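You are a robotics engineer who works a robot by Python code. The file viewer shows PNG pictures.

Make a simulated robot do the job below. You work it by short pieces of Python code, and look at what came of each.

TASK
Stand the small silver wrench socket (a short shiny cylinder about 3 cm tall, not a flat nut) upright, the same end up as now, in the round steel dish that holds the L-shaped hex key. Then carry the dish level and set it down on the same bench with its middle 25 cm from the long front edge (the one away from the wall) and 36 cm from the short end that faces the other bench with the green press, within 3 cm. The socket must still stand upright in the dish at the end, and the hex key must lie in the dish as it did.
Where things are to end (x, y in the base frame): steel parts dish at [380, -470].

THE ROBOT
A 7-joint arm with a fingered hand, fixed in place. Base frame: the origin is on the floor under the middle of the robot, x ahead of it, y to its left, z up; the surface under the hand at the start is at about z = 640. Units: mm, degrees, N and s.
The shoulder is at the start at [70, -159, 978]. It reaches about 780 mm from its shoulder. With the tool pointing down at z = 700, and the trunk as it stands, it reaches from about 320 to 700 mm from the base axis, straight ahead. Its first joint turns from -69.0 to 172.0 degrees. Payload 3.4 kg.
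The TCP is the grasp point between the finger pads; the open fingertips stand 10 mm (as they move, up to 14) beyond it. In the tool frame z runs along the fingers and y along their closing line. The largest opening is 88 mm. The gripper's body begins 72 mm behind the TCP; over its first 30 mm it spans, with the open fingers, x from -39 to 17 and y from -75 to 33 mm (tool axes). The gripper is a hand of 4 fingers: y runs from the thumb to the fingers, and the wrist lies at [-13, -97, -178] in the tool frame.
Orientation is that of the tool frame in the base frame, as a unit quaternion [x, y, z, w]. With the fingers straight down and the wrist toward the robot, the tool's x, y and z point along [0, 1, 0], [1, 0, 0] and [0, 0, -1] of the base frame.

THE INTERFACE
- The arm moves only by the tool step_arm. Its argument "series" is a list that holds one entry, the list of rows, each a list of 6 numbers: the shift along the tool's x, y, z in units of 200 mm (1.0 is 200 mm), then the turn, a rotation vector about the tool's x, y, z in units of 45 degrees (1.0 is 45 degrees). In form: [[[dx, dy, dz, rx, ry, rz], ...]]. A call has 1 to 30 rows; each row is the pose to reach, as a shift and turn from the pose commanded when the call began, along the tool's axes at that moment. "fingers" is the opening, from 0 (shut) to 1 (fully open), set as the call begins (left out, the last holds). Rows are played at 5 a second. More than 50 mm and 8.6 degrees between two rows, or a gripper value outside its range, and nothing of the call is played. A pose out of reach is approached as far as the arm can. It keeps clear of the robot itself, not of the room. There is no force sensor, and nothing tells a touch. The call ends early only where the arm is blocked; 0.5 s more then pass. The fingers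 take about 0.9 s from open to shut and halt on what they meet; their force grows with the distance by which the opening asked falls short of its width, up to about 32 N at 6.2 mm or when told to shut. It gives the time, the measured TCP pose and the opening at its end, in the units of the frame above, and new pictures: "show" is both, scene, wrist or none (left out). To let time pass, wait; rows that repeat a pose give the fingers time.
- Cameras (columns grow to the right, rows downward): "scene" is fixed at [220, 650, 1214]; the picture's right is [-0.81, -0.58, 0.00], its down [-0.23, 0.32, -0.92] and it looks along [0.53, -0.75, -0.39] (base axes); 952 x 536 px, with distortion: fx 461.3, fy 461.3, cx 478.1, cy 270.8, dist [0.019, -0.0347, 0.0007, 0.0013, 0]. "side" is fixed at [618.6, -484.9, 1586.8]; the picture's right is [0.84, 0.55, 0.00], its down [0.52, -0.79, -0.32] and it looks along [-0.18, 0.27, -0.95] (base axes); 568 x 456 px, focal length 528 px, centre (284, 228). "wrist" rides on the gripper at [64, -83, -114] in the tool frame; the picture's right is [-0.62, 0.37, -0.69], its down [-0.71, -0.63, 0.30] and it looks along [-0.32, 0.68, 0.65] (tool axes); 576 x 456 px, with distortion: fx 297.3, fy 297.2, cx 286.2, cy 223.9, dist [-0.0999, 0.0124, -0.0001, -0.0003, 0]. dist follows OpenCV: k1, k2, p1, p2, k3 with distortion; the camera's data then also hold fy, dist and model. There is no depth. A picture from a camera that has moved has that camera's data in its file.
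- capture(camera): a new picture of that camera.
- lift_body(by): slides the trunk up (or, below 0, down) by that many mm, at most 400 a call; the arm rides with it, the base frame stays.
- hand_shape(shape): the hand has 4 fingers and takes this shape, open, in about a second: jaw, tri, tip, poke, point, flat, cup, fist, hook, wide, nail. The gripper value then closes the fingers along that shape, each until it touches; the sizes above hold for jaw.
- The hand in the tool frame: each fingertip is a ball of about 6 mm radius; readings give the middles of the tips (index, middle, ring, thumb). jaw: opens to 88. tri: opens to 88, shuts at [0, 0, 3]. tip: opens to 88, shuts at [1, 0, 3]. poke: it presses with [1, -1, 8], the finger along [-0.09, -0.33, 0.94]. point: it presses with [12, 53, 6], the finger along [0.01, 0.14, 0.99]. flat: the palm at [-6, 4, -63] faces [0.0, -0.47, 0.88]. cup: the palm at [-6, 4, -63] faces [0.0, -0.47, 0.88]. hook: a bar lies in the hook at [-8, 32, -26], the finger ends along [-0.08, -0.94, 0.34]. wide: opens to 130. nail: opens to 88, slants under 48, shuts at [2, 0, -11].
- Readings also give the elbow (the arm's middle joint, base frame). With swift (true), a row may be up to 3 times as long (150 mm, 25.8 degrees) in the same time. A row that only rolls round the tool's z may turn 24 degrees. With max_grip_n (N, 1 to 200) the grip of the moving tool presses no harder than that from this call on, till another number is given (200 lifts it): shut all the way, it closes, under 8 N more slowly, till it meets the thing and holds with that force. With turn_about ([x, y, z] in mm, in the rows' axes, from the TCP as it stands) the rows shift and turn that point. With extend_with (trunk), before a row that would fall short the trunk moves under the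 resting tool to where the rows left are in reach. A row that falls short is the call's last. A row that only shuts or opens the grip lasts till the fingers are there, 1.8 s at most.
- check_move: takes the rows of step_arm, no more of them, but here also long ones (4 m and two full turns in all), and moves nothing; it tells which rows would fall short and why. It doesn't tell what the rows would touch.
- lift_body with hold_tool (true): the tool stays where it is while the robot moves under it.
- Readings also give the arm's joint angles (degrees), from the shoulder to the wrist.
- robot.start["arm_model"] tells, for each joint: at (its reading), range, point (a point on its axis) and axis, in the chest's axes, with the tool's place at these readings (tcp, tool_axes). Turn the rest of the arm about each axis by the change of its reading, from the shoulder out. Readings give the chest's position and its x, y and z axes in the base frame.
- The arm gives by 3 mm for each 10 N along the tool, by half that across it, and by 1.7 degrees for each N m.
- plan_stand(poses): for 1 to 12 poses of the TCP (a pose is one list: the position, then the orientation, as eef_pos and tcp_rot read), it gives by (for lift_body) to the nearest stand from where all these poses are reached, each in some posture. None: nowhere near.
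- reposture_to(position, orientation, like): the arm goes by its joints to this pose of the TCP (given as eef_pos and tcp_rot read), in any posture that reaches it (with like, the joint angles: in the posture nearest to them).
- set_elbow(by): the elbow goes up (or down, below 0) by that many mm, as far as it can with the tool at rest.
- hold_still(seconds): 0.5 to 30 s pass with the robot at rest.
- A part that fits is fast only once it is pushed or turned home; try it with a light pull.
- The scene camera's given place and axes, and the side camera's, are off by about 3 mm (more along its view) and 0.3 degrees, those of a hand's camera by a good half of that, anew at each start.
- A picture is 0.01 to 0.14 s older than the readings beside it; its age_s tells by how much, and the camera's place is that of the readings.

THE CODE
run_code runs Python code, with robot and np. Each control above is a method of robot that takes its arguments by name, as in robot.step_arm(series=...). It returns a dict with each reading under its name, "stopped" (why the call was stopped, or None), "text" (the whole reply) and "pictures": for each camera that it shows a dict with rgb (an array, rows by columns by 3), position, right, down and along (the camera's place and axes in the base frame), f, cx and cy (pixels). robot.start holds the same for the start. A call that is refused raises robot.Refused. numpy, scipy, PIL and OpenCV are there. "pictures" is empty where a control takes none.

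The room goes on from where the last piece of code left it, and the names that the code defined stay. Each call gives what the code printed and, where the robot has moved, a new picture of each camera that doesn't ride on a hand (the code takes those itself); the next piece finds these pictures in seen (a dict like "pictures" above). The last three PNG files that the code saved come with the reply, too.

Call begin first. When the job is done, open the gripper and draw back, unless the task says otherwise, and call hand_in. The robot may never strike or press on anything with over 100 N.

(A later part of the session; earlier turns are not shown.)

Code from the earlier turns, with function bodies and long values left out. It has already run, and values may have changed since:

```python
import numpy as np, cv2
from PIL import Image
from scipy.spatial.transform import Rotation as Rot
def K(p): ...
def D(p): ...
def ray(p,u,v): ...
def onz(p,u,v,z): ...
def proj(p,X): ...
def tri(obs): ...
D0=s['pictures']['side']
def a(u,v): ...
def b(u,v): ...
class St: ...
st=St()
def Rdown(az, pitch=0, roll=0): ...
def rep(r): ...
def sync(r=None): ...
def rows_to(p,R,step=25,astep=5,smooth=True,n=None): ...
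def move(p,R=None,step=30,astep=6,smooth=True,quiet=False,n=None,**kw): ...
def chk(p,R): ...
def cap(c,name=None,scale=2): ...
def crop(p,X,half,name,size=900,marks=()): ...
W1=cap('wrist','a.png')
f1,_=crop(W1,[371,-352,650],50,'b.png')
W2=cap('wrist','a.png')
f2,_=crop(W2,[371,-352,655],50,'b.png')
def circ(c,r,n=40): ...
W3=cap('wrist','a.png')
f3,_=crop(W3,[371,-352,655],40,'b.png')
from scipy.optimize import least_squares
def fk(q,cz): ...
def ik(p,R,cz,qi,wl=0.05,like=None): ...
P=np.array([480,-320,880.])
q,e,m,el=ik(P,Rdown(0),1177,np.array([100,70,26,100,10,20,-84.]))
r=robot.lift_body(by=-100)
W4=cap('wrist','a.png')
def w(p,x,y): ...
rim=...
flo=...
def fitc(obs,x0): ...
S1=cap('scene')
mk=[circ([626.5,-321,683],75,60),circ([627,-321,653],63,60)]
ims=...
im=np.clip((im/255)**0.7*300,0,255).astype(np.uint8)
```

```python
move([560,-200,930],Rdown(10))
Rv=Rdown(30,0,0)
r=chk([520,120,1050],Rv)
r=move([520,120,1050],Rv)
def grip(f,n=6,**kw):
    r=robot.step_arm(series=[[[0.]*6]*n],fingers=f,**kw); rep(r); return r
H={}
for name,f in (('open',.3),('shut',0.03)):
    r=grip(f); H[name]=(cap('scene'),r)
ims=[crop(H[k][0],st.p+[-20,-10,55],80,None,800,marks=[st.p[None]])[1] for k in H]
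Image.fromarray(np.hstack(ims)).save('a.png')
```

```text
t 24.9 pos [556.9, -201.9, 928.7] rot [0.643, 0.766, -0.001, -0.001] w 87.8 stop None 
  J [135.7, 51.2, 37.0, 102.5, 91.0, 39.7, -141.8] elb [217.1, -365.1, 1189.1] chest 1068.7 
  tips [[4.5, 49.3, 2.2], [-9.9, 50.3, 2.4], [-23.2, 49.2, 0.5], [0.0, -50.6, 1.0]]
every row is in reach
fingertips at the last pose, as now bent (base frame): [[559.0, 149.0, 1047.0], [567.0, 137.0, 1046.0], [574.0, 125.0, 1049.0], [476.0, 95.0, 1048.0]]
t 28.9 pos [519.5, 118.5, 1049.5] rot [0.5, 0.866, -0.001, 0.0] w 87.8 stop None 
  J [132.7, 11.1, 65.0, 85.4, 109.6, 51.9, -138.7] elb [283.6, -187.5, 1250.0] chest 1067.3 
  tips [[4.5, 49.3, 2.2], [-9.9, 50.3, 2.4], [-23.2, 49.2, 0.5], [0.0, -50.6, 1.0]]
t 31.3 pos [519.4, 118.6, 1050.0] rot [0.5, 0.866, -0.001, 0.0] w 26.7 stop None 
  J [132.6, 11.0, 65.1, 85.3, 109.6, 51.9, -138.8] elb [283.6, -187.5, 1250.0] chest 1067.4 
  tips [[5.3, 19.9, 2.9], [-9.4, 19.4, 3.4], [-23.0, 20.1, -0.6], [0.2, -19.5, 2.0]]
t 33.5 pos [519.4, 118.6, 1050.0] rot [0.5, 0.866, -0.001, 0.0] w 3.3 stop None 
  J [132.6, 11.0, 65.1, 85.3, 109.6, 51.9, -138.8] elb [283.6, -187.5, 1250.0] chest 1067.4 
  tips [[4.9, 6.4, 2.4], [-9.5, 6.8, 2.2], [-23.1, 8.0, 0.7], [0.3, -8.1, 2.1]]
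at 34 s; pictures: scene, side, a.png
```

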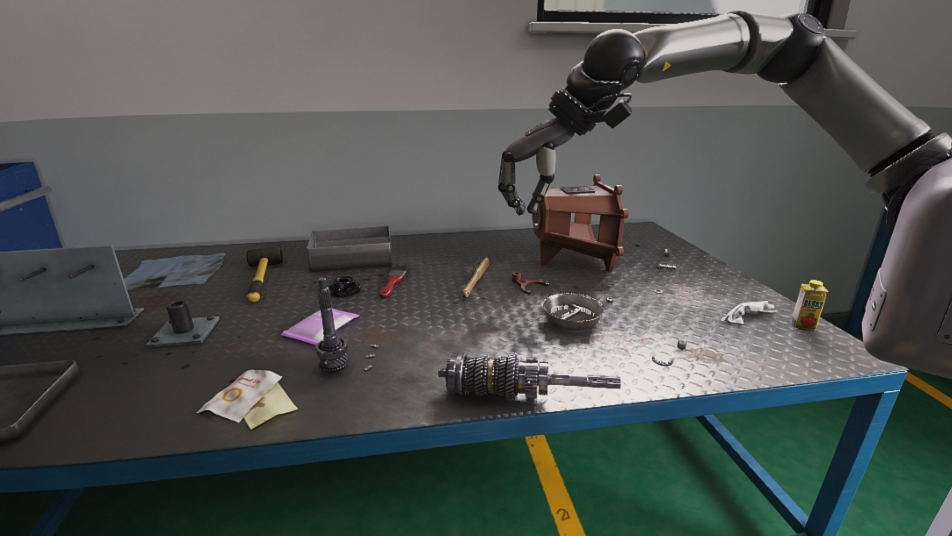

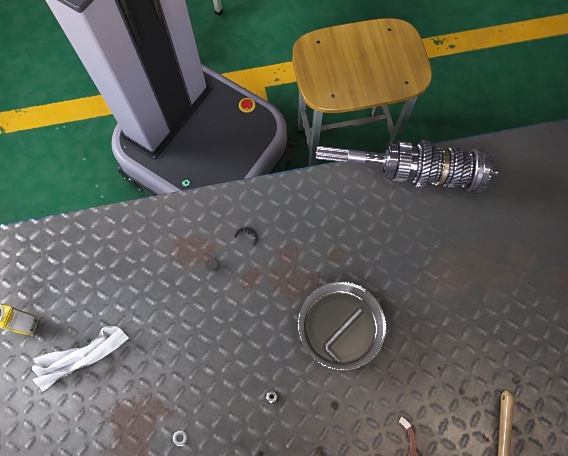

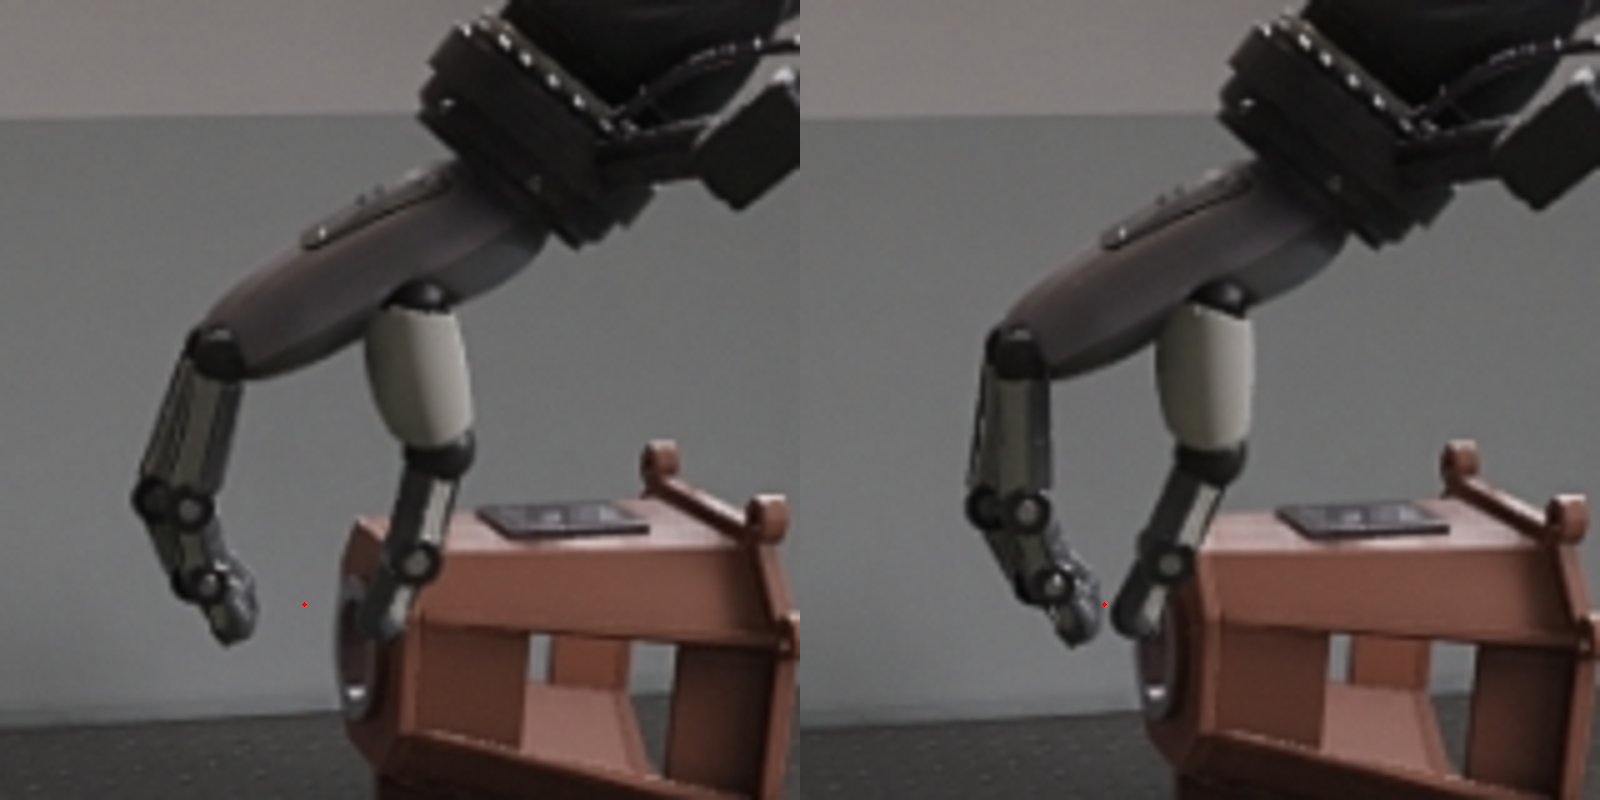

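```python
ims=[]
for shp in ('tri','tip'):
    r=robot.hand_shape(shape=shp); rep(r)
    for f in (.35,.03):
        r=grip(f,2); H[shp,f]=(cap('scene'),r)
        ims.append(crop(H[shp,f][0],st.p+[-10,-5,40],55,None,660,marks=[st.p[None]])[1])
Image.fromarray(np.vstack([np.hstack(ims[:2]),np.hstack(ims[2:])])).save('a.png')
```

```text
t 34.4 pos [519.4, 118.6, 1050.0] rot [0.5, 0.866, -0.001, 0.0] w 80.3 stop None 
  J [132.6, 11.0, 65.1, 85.3, 109.6, 51.9, -138.8] elb [283.6, -187.5, 1250.0] chest 1067.4 
  tips [[7.6, 45.2, 3.8], [-7.4, 48.2, 4.2], [-20.9, -7.0, -43.2], [0.4, -49.5, 0.3]]
t 36.0 pos [519.4, 118.6, 1050.0] rot [0.5, 0.866, -0.001, 0.0] w 31.1 stop None 
  J [132.6, 11.0, 65.1, 85.3, 109.6, 51.9, -138.8] elb [283.6, -187.5, 1250.0] chest 1067.4 
  tips [[7.1, 21.2, 3.1], [-7.3, 21.0, 3.3], [-21.3, -6.3, -45.5], [0.5, -21.6, 1.9]]
t 38.1 pos [519.4, 118.6, 1050.0] rot [0.5, 0.866, -0.001, 0.0] w 4.5 stop None 
  J [132.6, 11.0, 65.1, 85.3, 109.6, 51.9, -138.8] elb [283.6, -187.5, 1250.0] chest 1067.4 
  tips [[7.4, 6.3, 3.3], [-6.4, 5.9, 2.9], [-21.4, -6.0, -47.2], [0.5, -5.1, 1.0]]
t 39.0 pos [519.4, 118.6, 1050.0] rot [0.5, 0.866, -0.001, 0.0] w 80.1 stop None 
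  J [132.6, 11.0, 65.1, 85.3, 109.6, 51.9, -138.8] elb [283.6, -187.5, 1250.0] chest 1067.4 
  tips [[1.3, 47.2, 2.6], [-8.0, -3.2, -39.5], [-21.0, -6.1, -45.9], [0.7, -48.3, 0.8]]
t 40.8 pos [519.4, 118.6, 1050.0] rot [0.5, 0.866, -0.001, 0.0] w 30.4 stop None 
  J [132.6, 11.0, 65.1, 85.3, 109.6, 51.9, -138.8] elb [283.6, -187.5, 1250.0] chest 1067.4 
  tips [[-0.5, 21.1, 3.3], [-7.3, -3.2, -39.0], [-20.0, -5.9, -47.1], [0.1, -22.1, 1.6]]
t 42.8 pos [519.4, 118.6, 1050.0] rot [0.5, 0.866, -0.001, 0.0] w 2.7 stop None 
  J [132.6, 11.0, 65.1, 85.3, 109.6, 51.9, -138.8] elb [283.6, -187.5, 1250.0] chest 1067.4 
  tips [[1.4, 5.5, 3.3], [-6.6, -2.5, -39.0], [-20.0, -5.9, -47.1], [0.1, -7.6, 2.0]]
at 43 s; pictures: scene, side, a.png
```

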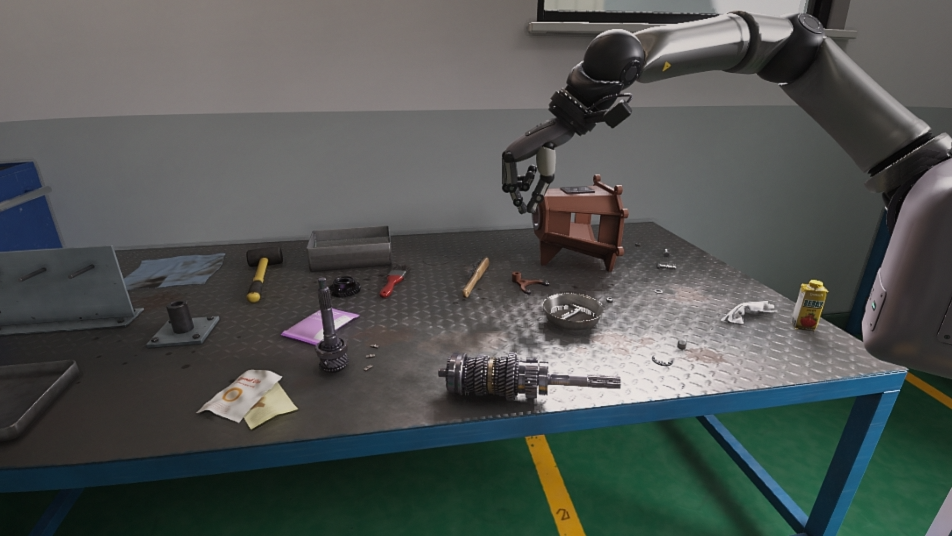

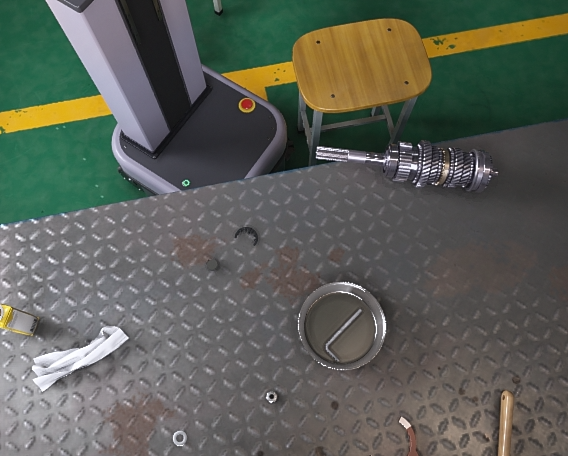

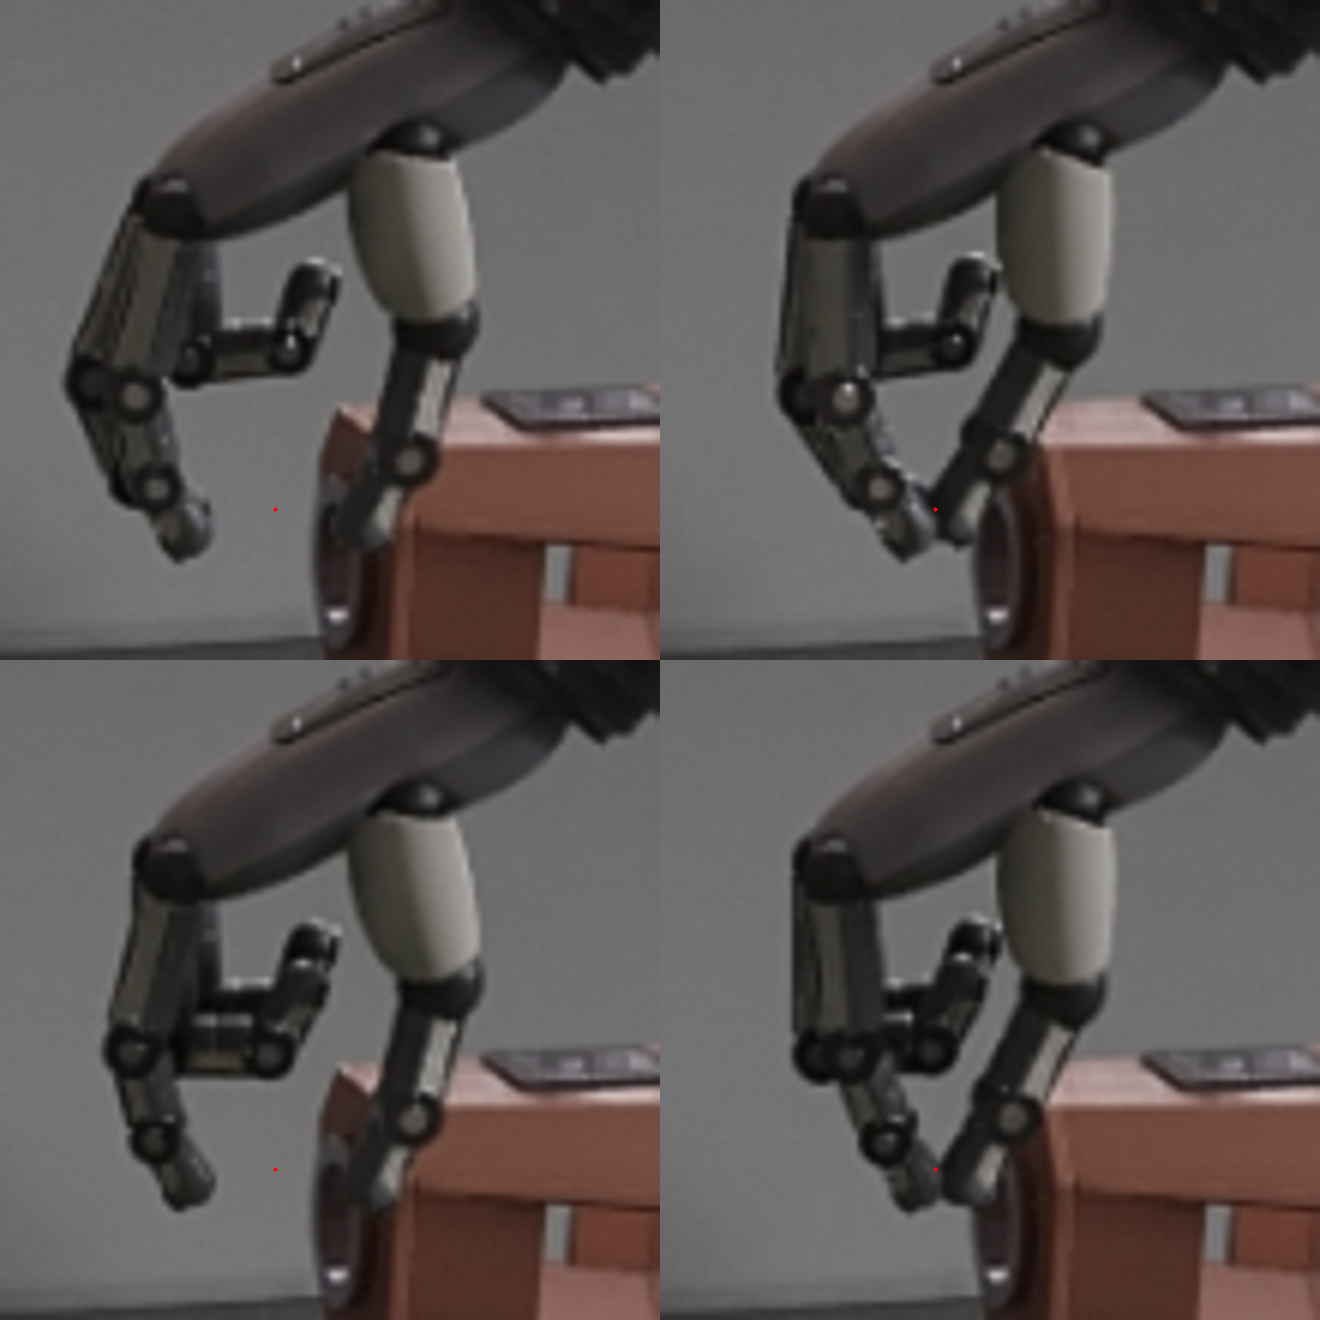

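```python
r=robot.hand_shape(shape='tri'); grip(.5,2)
def safe(p,R,**kw):
    t=robot.check_move(series=[rows_to(p,R,40,8,False)])['text']
    if not t.startswith('every row'): print('NOT MOVED',t); return None
    return move(p,R,**kw)
safe([500,-280,850],Rdown(10))
safe([372,-352.6,715],Rdown(5))
W5=cap('wrist','a.png')
f5,_=crop(W5,[372,-352.6,655],45,'b.png',marks=[circ([372,-352.6,z],9.5) for z in (640,655.5)])
```

```text
t 45.2 pos [519.4, 118.6, 1050.0] rot [0.5, 0.866, -0.001, 0.0] w 43.2 stop None 
  J [132.6, 11.0, 65.1, 85.3, 109.6, 51.9, -138.8] elb [283.6, -187.5, 1250.0] chest 1067.4 
  tips [[7.3, 27.9, 3.4], [-8.0, 28.4, 2.2], [-21.2, -6.3, -46.3], [0.2, -28.2, 1.5]]
t 51.3 pos [498.8, -279.9, 849.4] rot [0.642, 0.766, 0.001, -0.002] w 43.5 stop None 
  J [142.8, 69.2, 20.2, 111.3, 78.4, 33.5, -146.4] elb [157.2, -416.2, 1136.6] chest 1067.8 
  tips [[7.3, 27.9, 3.4], [-8.0, 28.4, 2.2], [-21.2, -6.3, -46.3], [0.3, -29.2, 2.3]]
t 54.0 pos [368.8, -352.7, 713.1] rot [0.674, 0.739, -0.002, -0.002] w 43.5 stop None 
  J [121.9, 111.7, 31.2, 118.0, 53.6, 35.5, -161.3] elb [5.3, -423.1, 1001.6] chest 1066.3 
  tips [[7.3, 27.9, 3.4], [-8.0, 28.4, 2.2], [-21.2, -6.3, -46.3], [0.3, -29.2, 2.3]]
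at 54 s; pictures: scene, side, a.png, b.png
```

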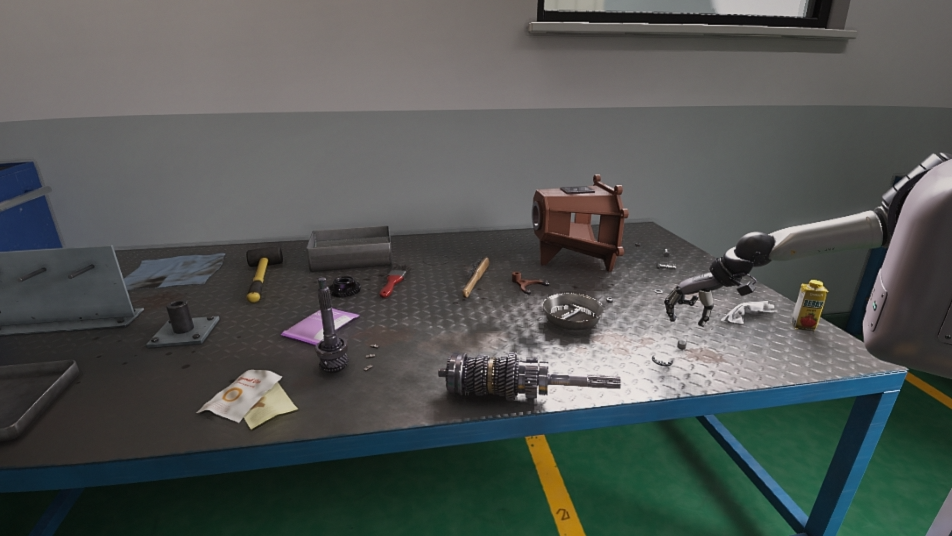

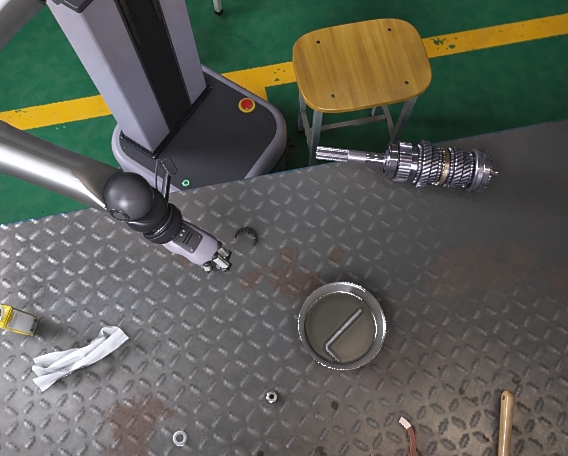

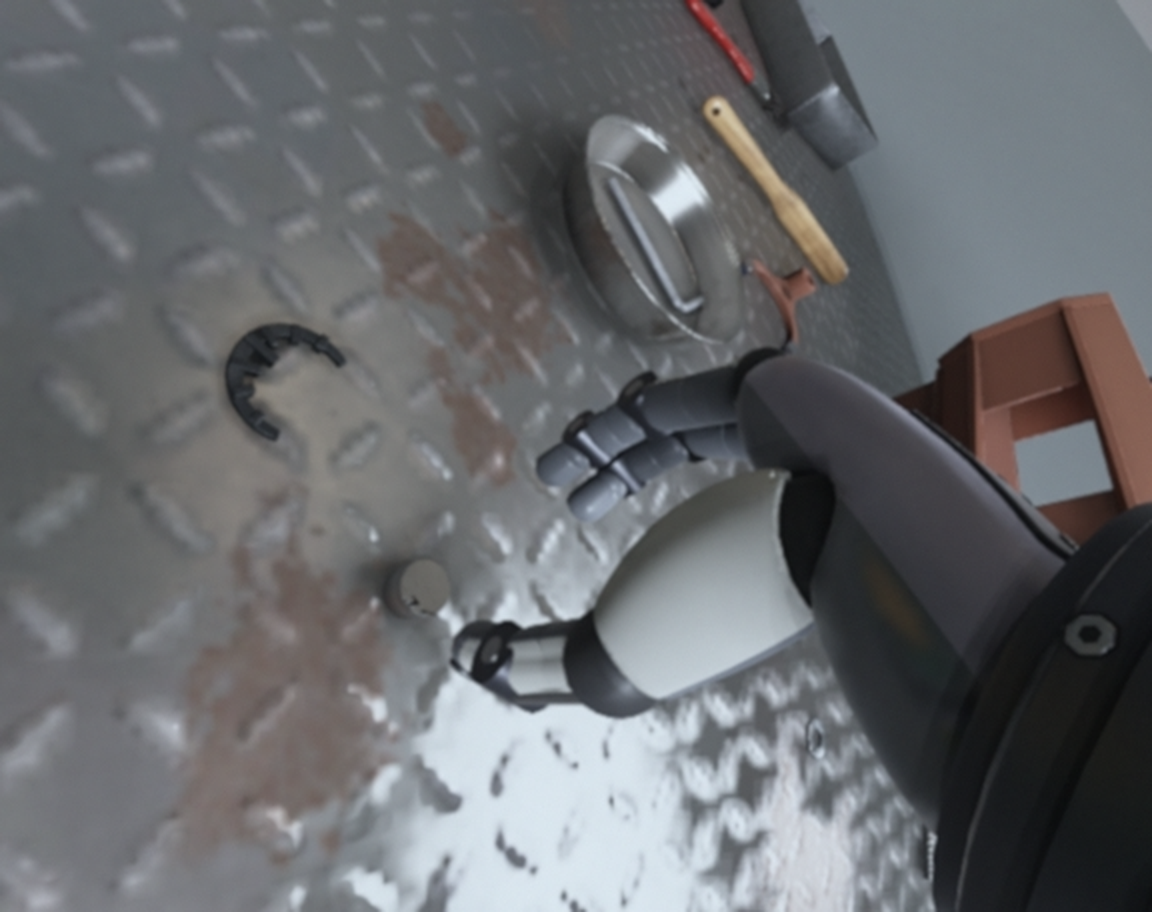

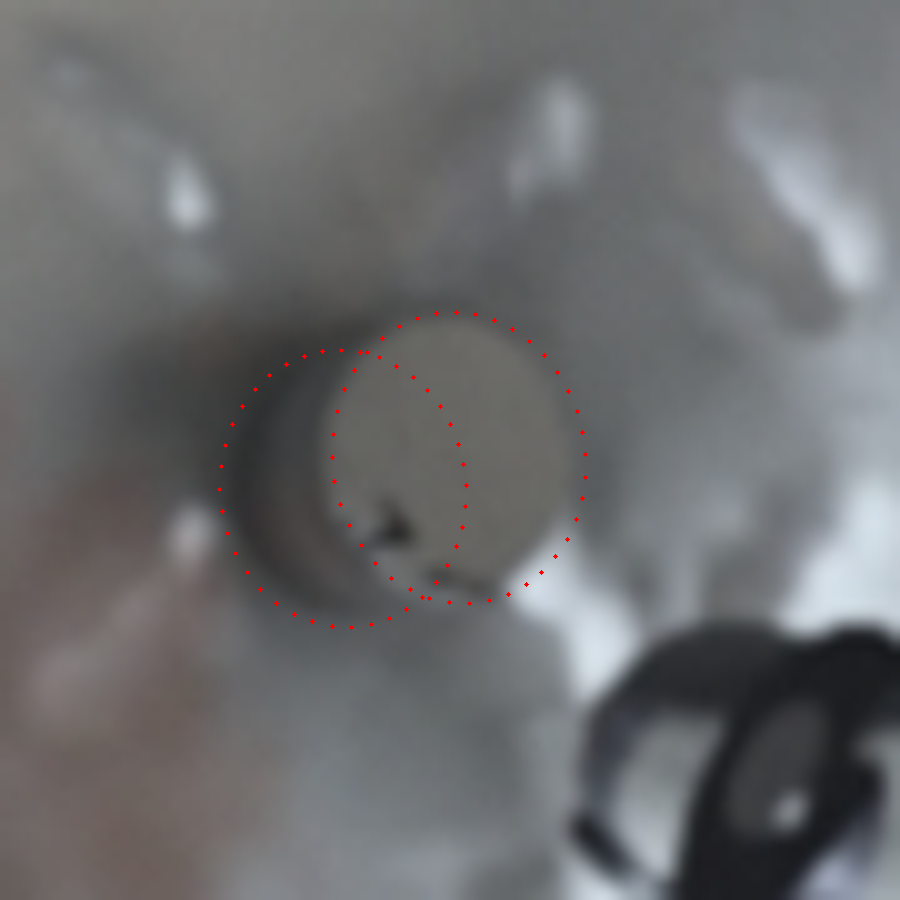

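```python
def meas(r=None):
    r=r or st.last; return np.array(r['eef_pos']),Rot.from_quat(r['tcp_rot'])
def fine(p,R=None,tol=0.8,it=3,**kw):
    R=st.R if R is None else R
    for i in range(it):
        P,Q=meas(); e=np.array(p)-P
        if np.linalg.norm(e)<tol: break
        move(st.p+e*0.9,st.R,n=3,quiet=True,**kw)
    print('meas',st.last['eef_pos'],st.last['tcp_rot'],'cmd',st.p)
print(tri([f1(492,424),f2(466,450),f3(480,435),f5(450,455)]))
SK=np.array([371.7,-352.4])
safe([*SK,690],Rdown(-20)); fine([*SK,690])
W6=cap('wrist','a.png')
f6,_=crop(W6,[*SK,660],55,'b.png',marks=[circ([*SK,z],9.) for z in (640,655.)])
```

```text
(array([ 371.8, -352.5,  656. ]), [np.float64(1.1), np.float64(0.7), np.float64(0.9), np.float64(0.9)])
t 55.8 pos [370.5, -350.8, 690.5] rot [0.818, 0.575, 0.0, -0.002] w 43.5 stop None 
  J [138.0, 117.7, 13.2, 120.3, 24.2, 50.2, -123.7] elb [9.1, -407.9, 959.9] chest 1071.2 
  tips [[7.3, 27.9, 3.4], [-8.0, 28.4, 2.2], [-21.2, -6.3, -46.3], [0.3, -29.2, 2.3]]
meas [373.0, -351.8, 690.1] [0.818, 0.575, 0.0, -0.002] cmd [ 374.6 -352.8  690.3]
at 58 s; pictures: scene, side, a.png, b.png
```

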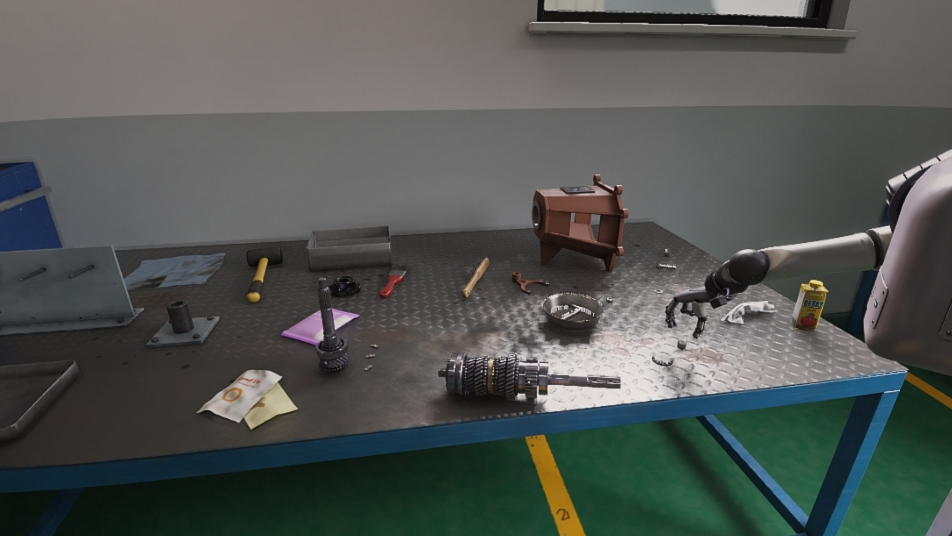

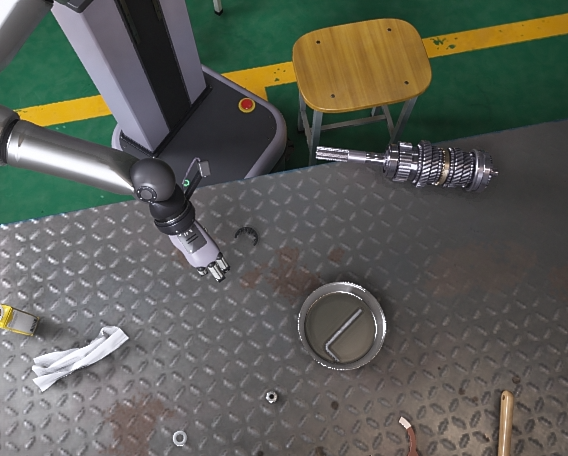

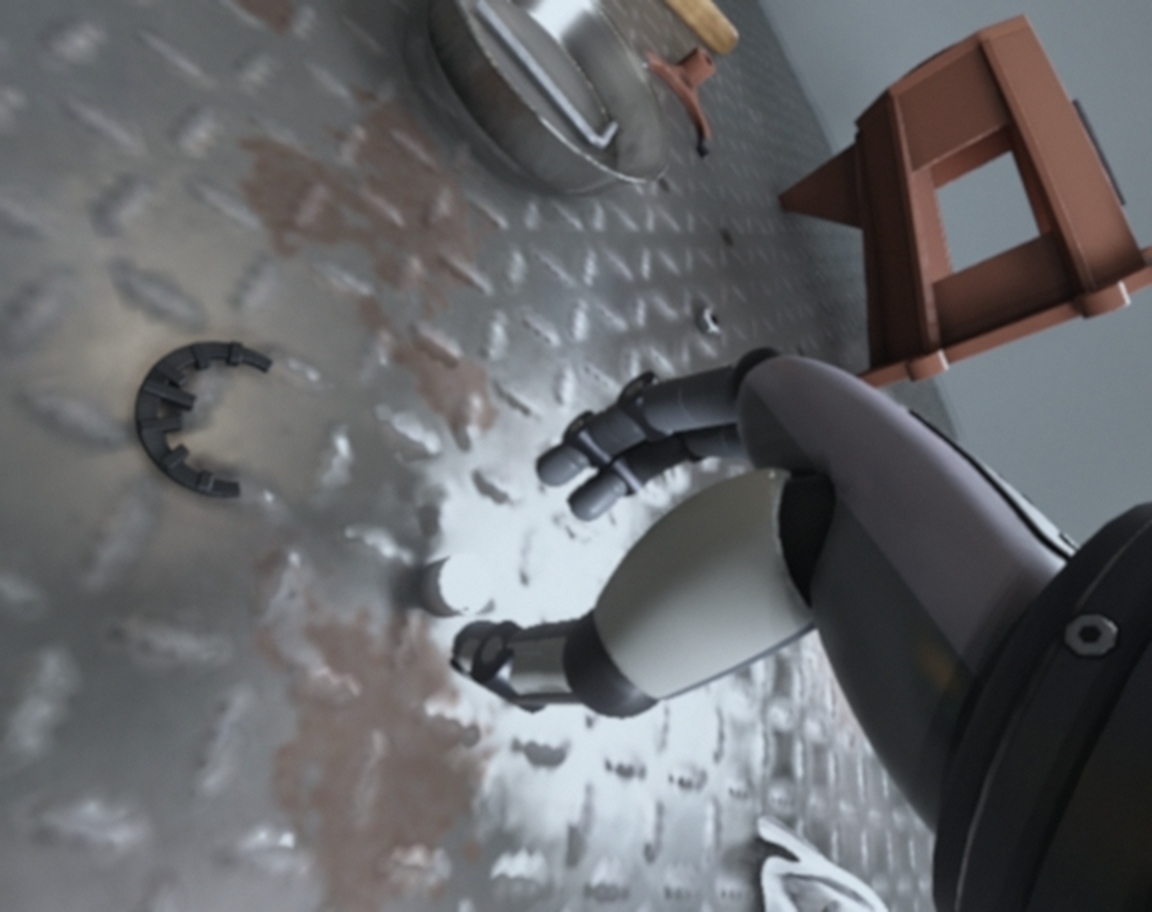

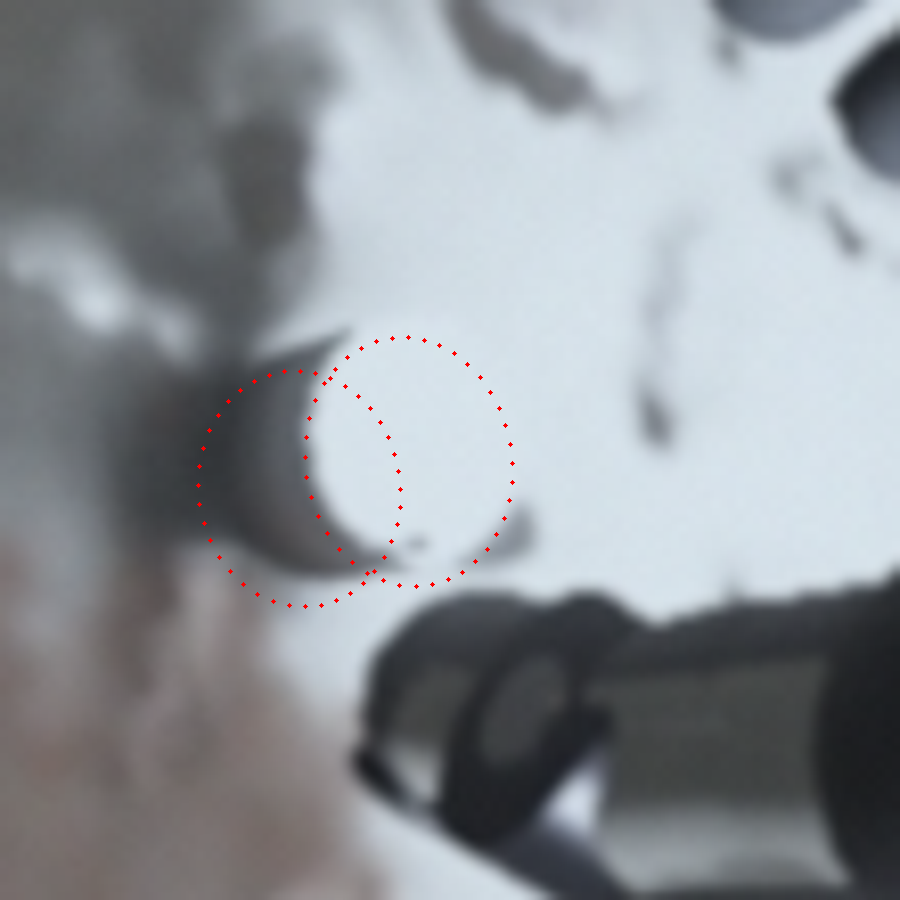

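```python
move(st.p+[0,0,-22],step=10)
move(st.p+[0,0,-14],step=6)
W7=cap('wrist','a.png')
def toolcam(p):
    P,Q=meas(); c=dict(p); c['position']=Q.inv().apply(p['position']-P)
    for k in('right','down','along'): c[k]=Q.inv().apply(p[k])
    return c
T7=toolcam(W7); print(T7['position'],T7['along'])
f7,_=crop(T7,[0,0,0],65,'b.png',marks=[circ([0,0,z],9.) for z in (14,-1)]+[np.array(st.last['fingertips'])])
```

```text
t 59.8 pos [373.5, -352.3, 669.1] rot [0.818, 0.576, 0.0, -0.002] w 43.5 stop None 
  J [142.4, 118.0, 6.7, 116.3, 21.4, 47.5, -122.3] elb [15.0, -407.5, 954.1] chest 1071.2 
  tips [[7.3, 27.9, 3.4], [-8.0, 28.4, 2.2], [-21.2, -6.3, -46.3], [0.3, -29.2, 2.3]]
t 61.0 pos [373.8, -353.6, 652.2] rot [0.818, 0.575, -0.001, -0.002] w 43.5 stop None 
  J [145.3, 119.0, 2.9, 113.7, 19.6, 46.1, -122.0] elb [18.4, -403.3, 943.0] chest 1071.2 
  tips [[7.3, 27.9, 3.4], [-8.0, 28.4, 2.2], [-21.2, -6.3, -46.3], [0.3, -29.2, 2.3]]
[  64.6  -84.4 -114.8] [-0.3  0.7  0.7]
at 61 s; pictures: scene, side, a.png, b.png
```

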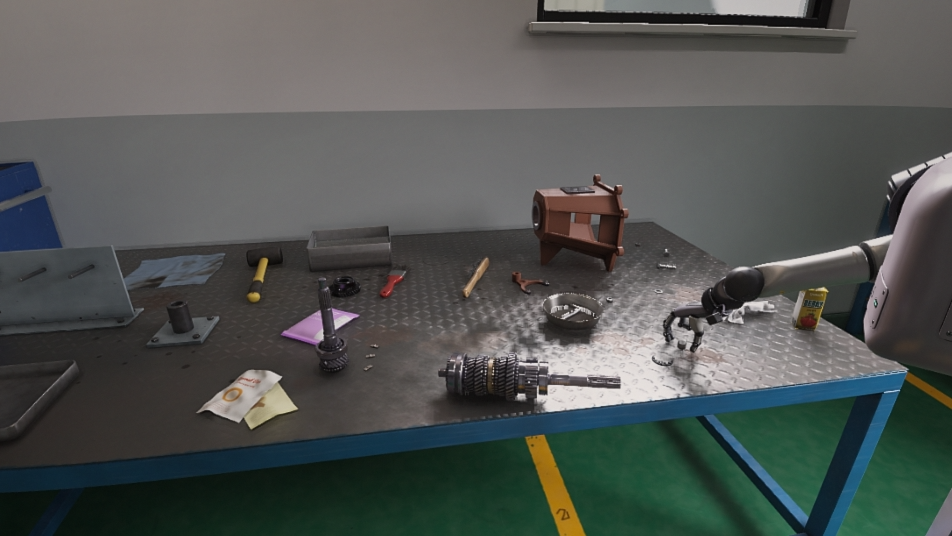

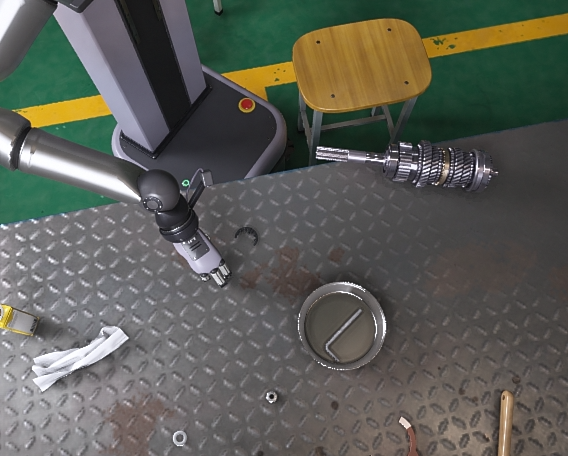

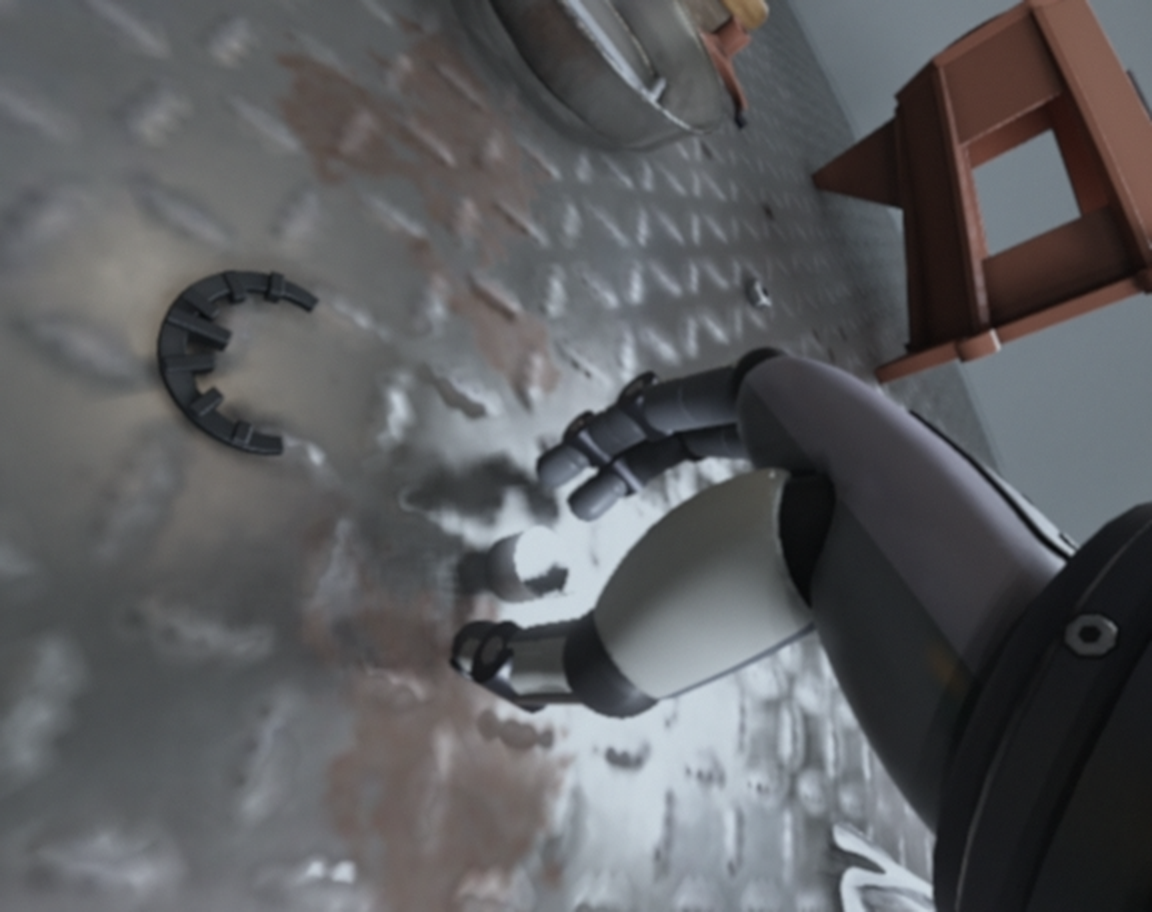

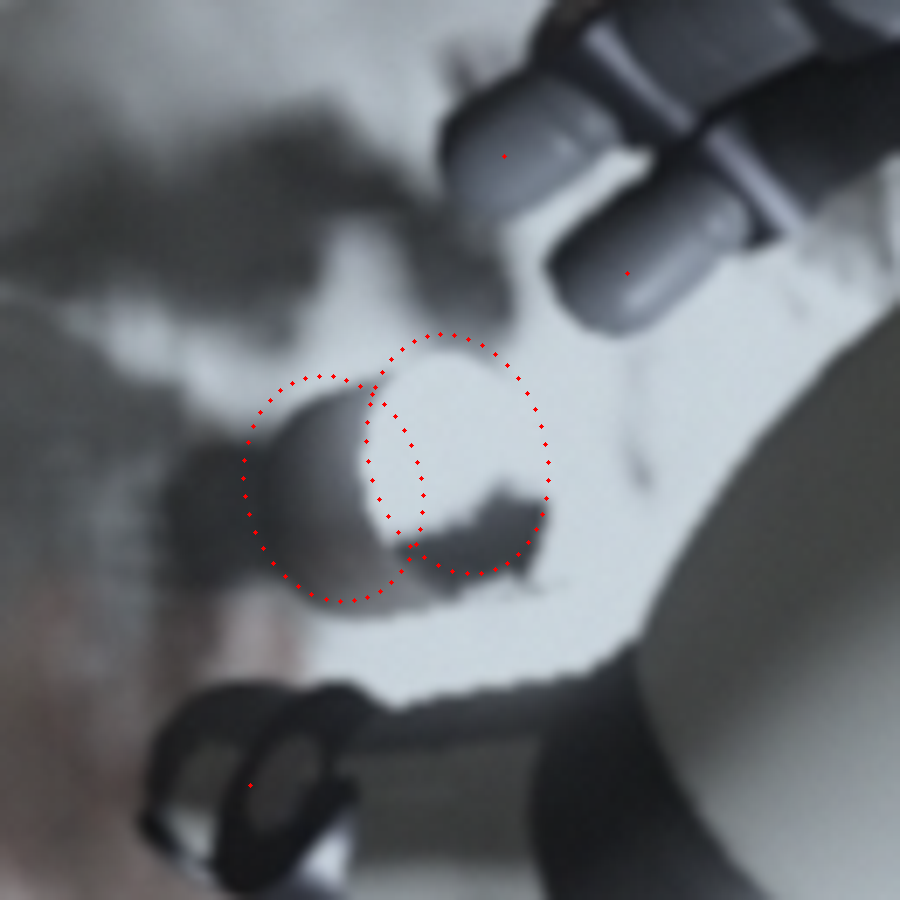

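```python
move(st.p+st.R.apply([-0.8,-0.8,0.5]),n=3)
r=grip(0,8,max_grip_n=6)
r=grip(0,4,max_grip_n=10)
W8=cap('wrist'); T8=toolcam(W8)
f8,_=crop(T8,[0,0,0],65,'b.png',marks=[circ([0,0,z],9.) for z in (13,-2)]+[np.array(st.last['fingertips'])])
pick_cmd=st.p.copy()
```

```text
t 61.8 pos [370.7, -353.0, 653.5] rot [0.818, 0.576, 0.0, -0.002] w 43.5 stop None 
  J [144.9, 119.1, 3.1, 113.8, 19.5, 46.0, -121.9] elb [13.4, -403.8, 945.9] chest 1071.2 
  tips [[7.3, 27.9, 3.4], [-8.0, 28.4, 2.2], [-21.2, -6.3, -46.3], [0.3, -29.2, 2.3]]
t 64.5 pos [370.5, -353.0, 653.2] rot [0.818, 0.576, 0.0, -0.002] w 6.4 stop None 
  J [144.9, 119.1, 3.1, 113.8, 19.4, 45.9, -121.9] elb [19.6, -402.0, 944.2] chest 1071.2 
  tips [[6.9, 3.8, 2.9], [-7.0, 9.0, 3.4], [-20.5, -4.3, -51.6], [-0.2, -13.0, 2.6]]
t 65.9 pos [370.5, -353.0, 653.2] rot [0.818, 0.576, 0.0, -0.002] w 6.3 stop None 
  J [144.9, 119.1, 3.1, 113.8, 19.4, 45.9, -121.9] elb [19.6, -402.0, 944.2] chest 1071.2 
  tips [[7.9, 2.4, 2.6], [-7.0, 8.9, 3.8], [-21.6, -4.4, -54.8], [0.5, -12.5, 2.0]]
at 66 s; pictures: scene, side, b.png
```

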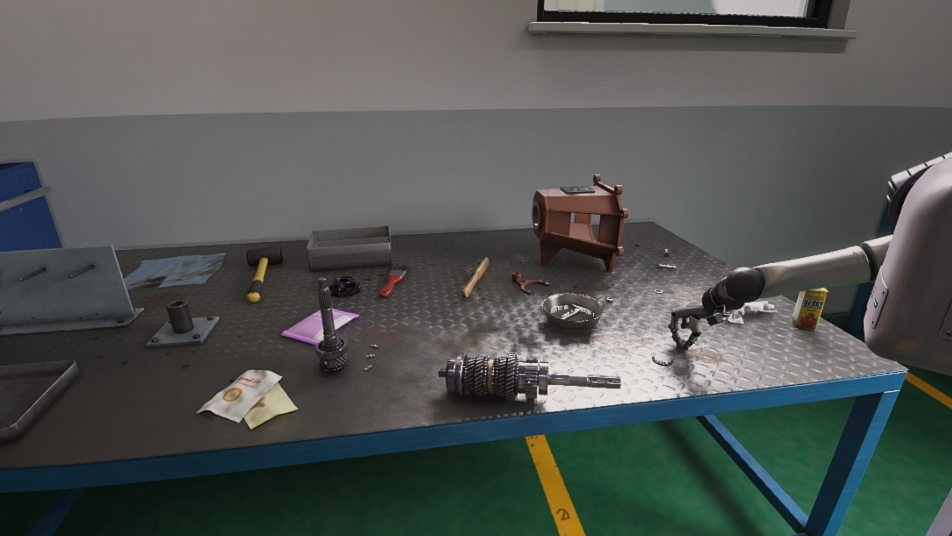

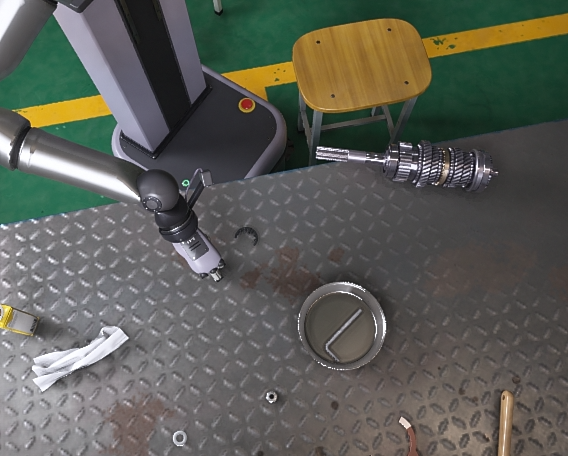

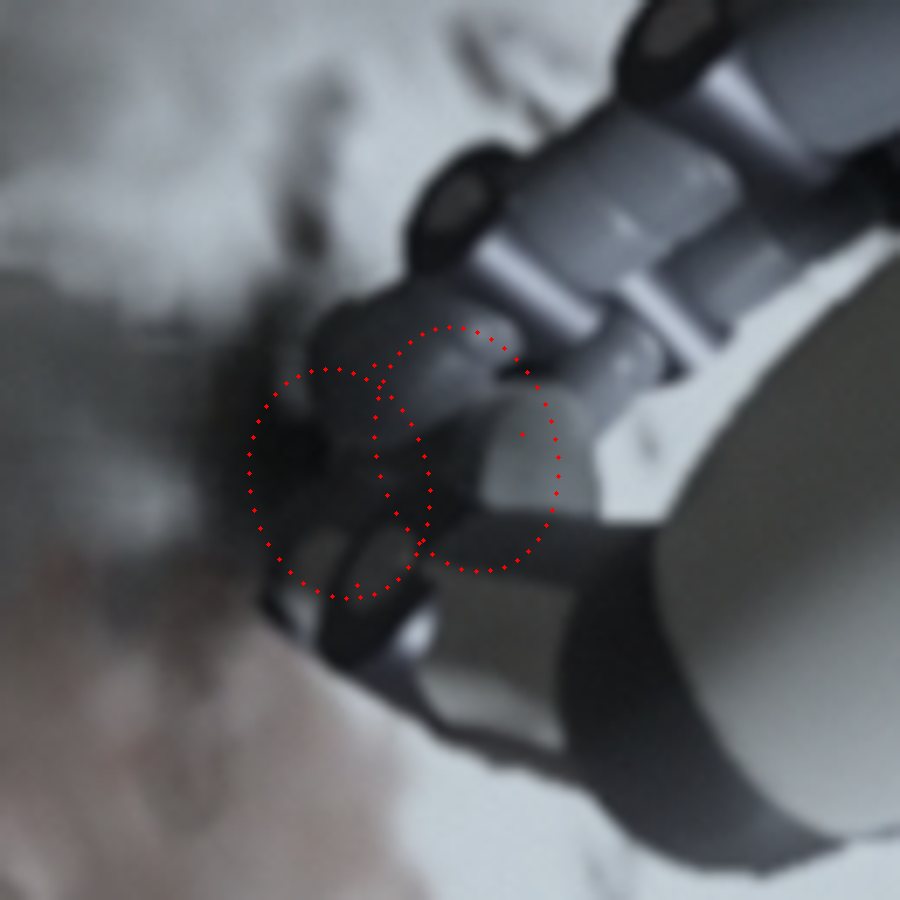

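```python
def gam(p,g=0.55):
    c=dict(p); c['rgb']=np.clip((p['rgb']/255.)**g*255,0,255).astype(np.uint8); return c
f8,_=crop(gam(T8),[0,0,0],45,'a.png')
S=cap('scene'); Dd=cap('side')
Image.fromarray(np.hstack([crop(gam(S,.7),[372,-352,660],25,None,750)[1],crop(gam(Dd,.7),[372,-352,660],25,None,750)[1]])).save('b.png')
```

```text
at 66 s; pictures: a.png, b.png
```

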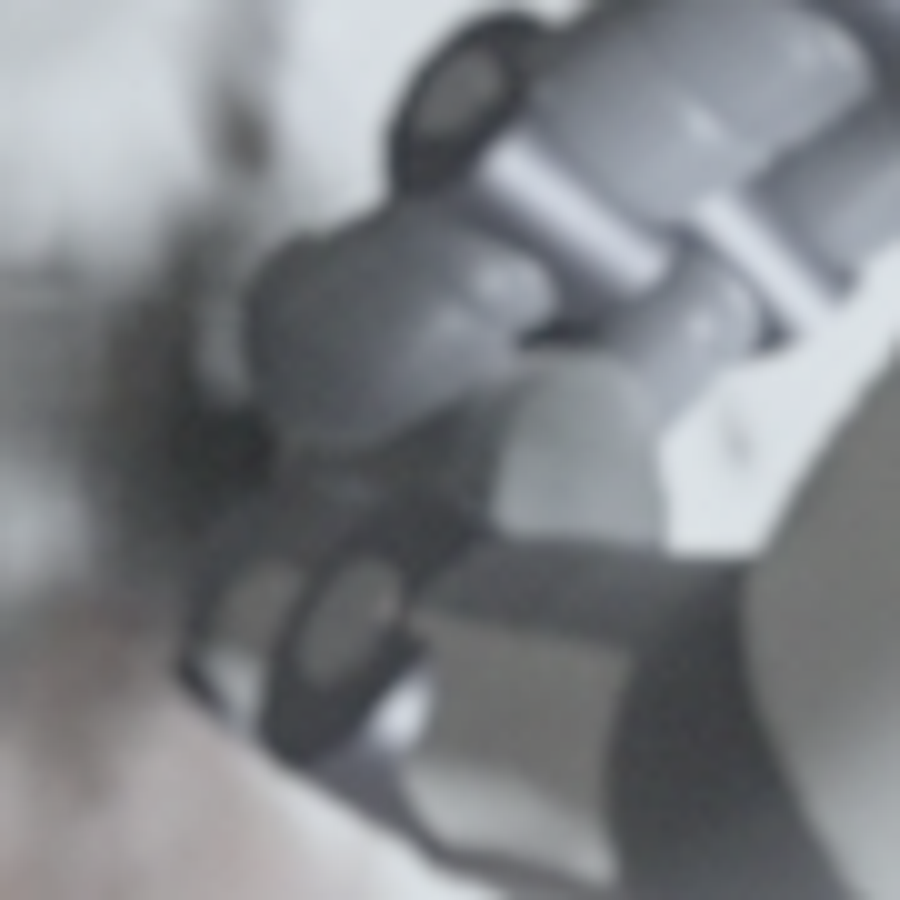

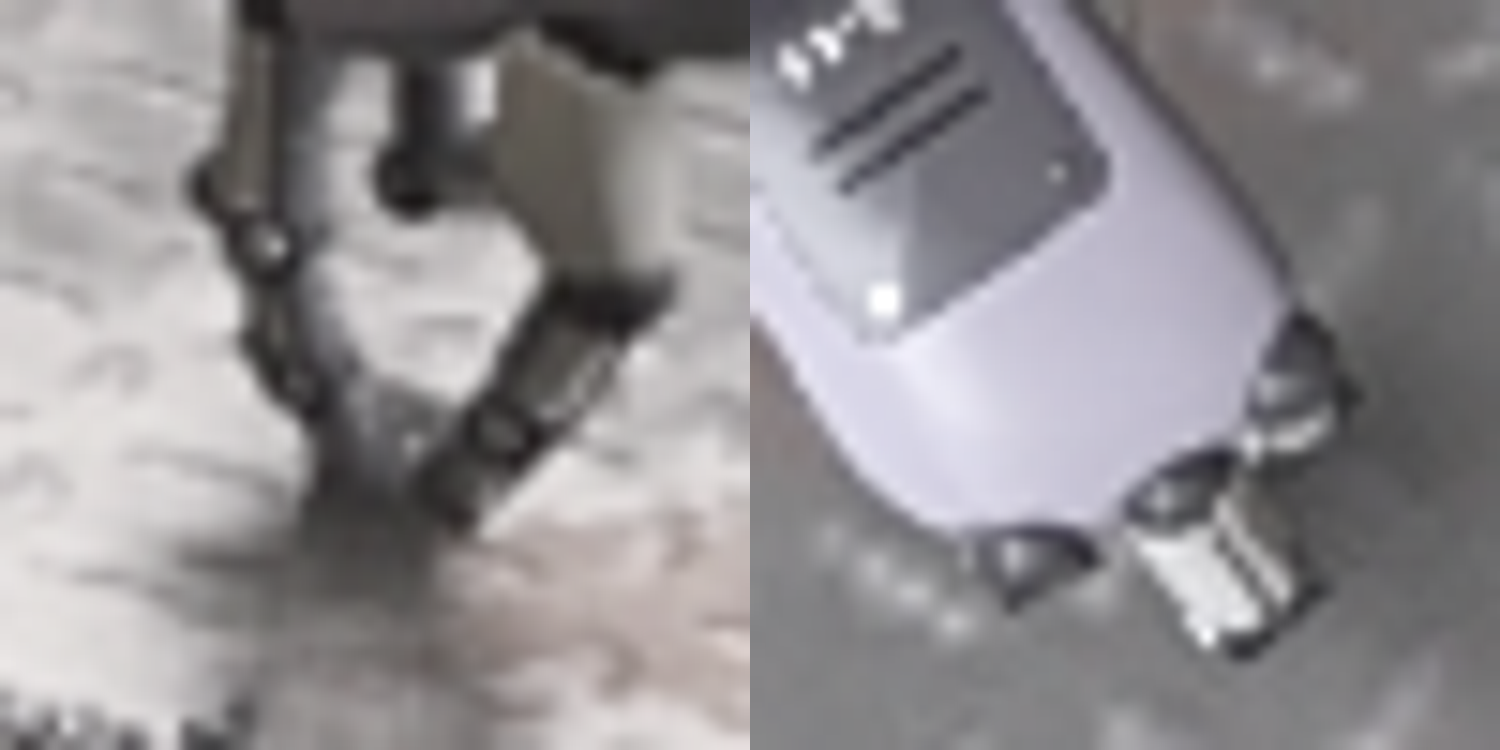

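```python
ims=[]
for f in (0.16,0.24,0.45):
    r=grip(f,3)
    Wx=cap('wrist'); Tx=toolcam(Wx)
    ims.append(crop(gam(Tx,.7),[0,0,0],45,None,600,marks=[circ([0,0,z],9.) for z in (13,-2)])[1])
Image.fromarray(np.hstack(ims)).save('a.png')
```

```text
t 67.4 pos [370.5, -353.0, 653.3] rot [0.818, 0.576, 0.0, -0.002] w 14.5 stop None 
  J [144.9, 119.1, 3.1, 113.8, 19.5, 45.9, -121.9] elb [19.3, -402.9, 944.9] chest 1071.2 
  tips [[6.9, 12.3, 2.7], [-7.0, 13.7, 3.8], [-20.5, -6.2, -46.8], [0.4, -13.8, 1.7]]
t 68.4 pos [370.5, -353.0, 653.3] rot [0.818, 0.576, 0.0, -0.002] w 21.1 stop None 
  J [144.9, 119.1, 3.1, 113.8, 19.5, 45.9, -121.9] elb [19.3, -402.9, 944.9] chest 1071.2 
  tips [[7.3, 16.9, 2.7], [-7.7, 16.8, 4.0], [-20.5, -6.2, -46.8], [0.3, -17.0, 1.5]]
t 69.6 pos [370.5, -353.0, 653.3] rot [0.818, 0.576, 0.0, -0.002] w 38.3 stop None 
  J [144.9, 119.1, 3.1, 113.8, 19.5, 45.9, -121.9] elb [19.3, -402.9, 944.9] chest 1071.2 
  tips [[7.0, 25.9, 2.8], [-6.4, 26.1, 3.6], [-20.5, -6.2, -46.8], [0.0, -26.1, 2.2]]
at 70 s; pictures: scene, side, a.png
```

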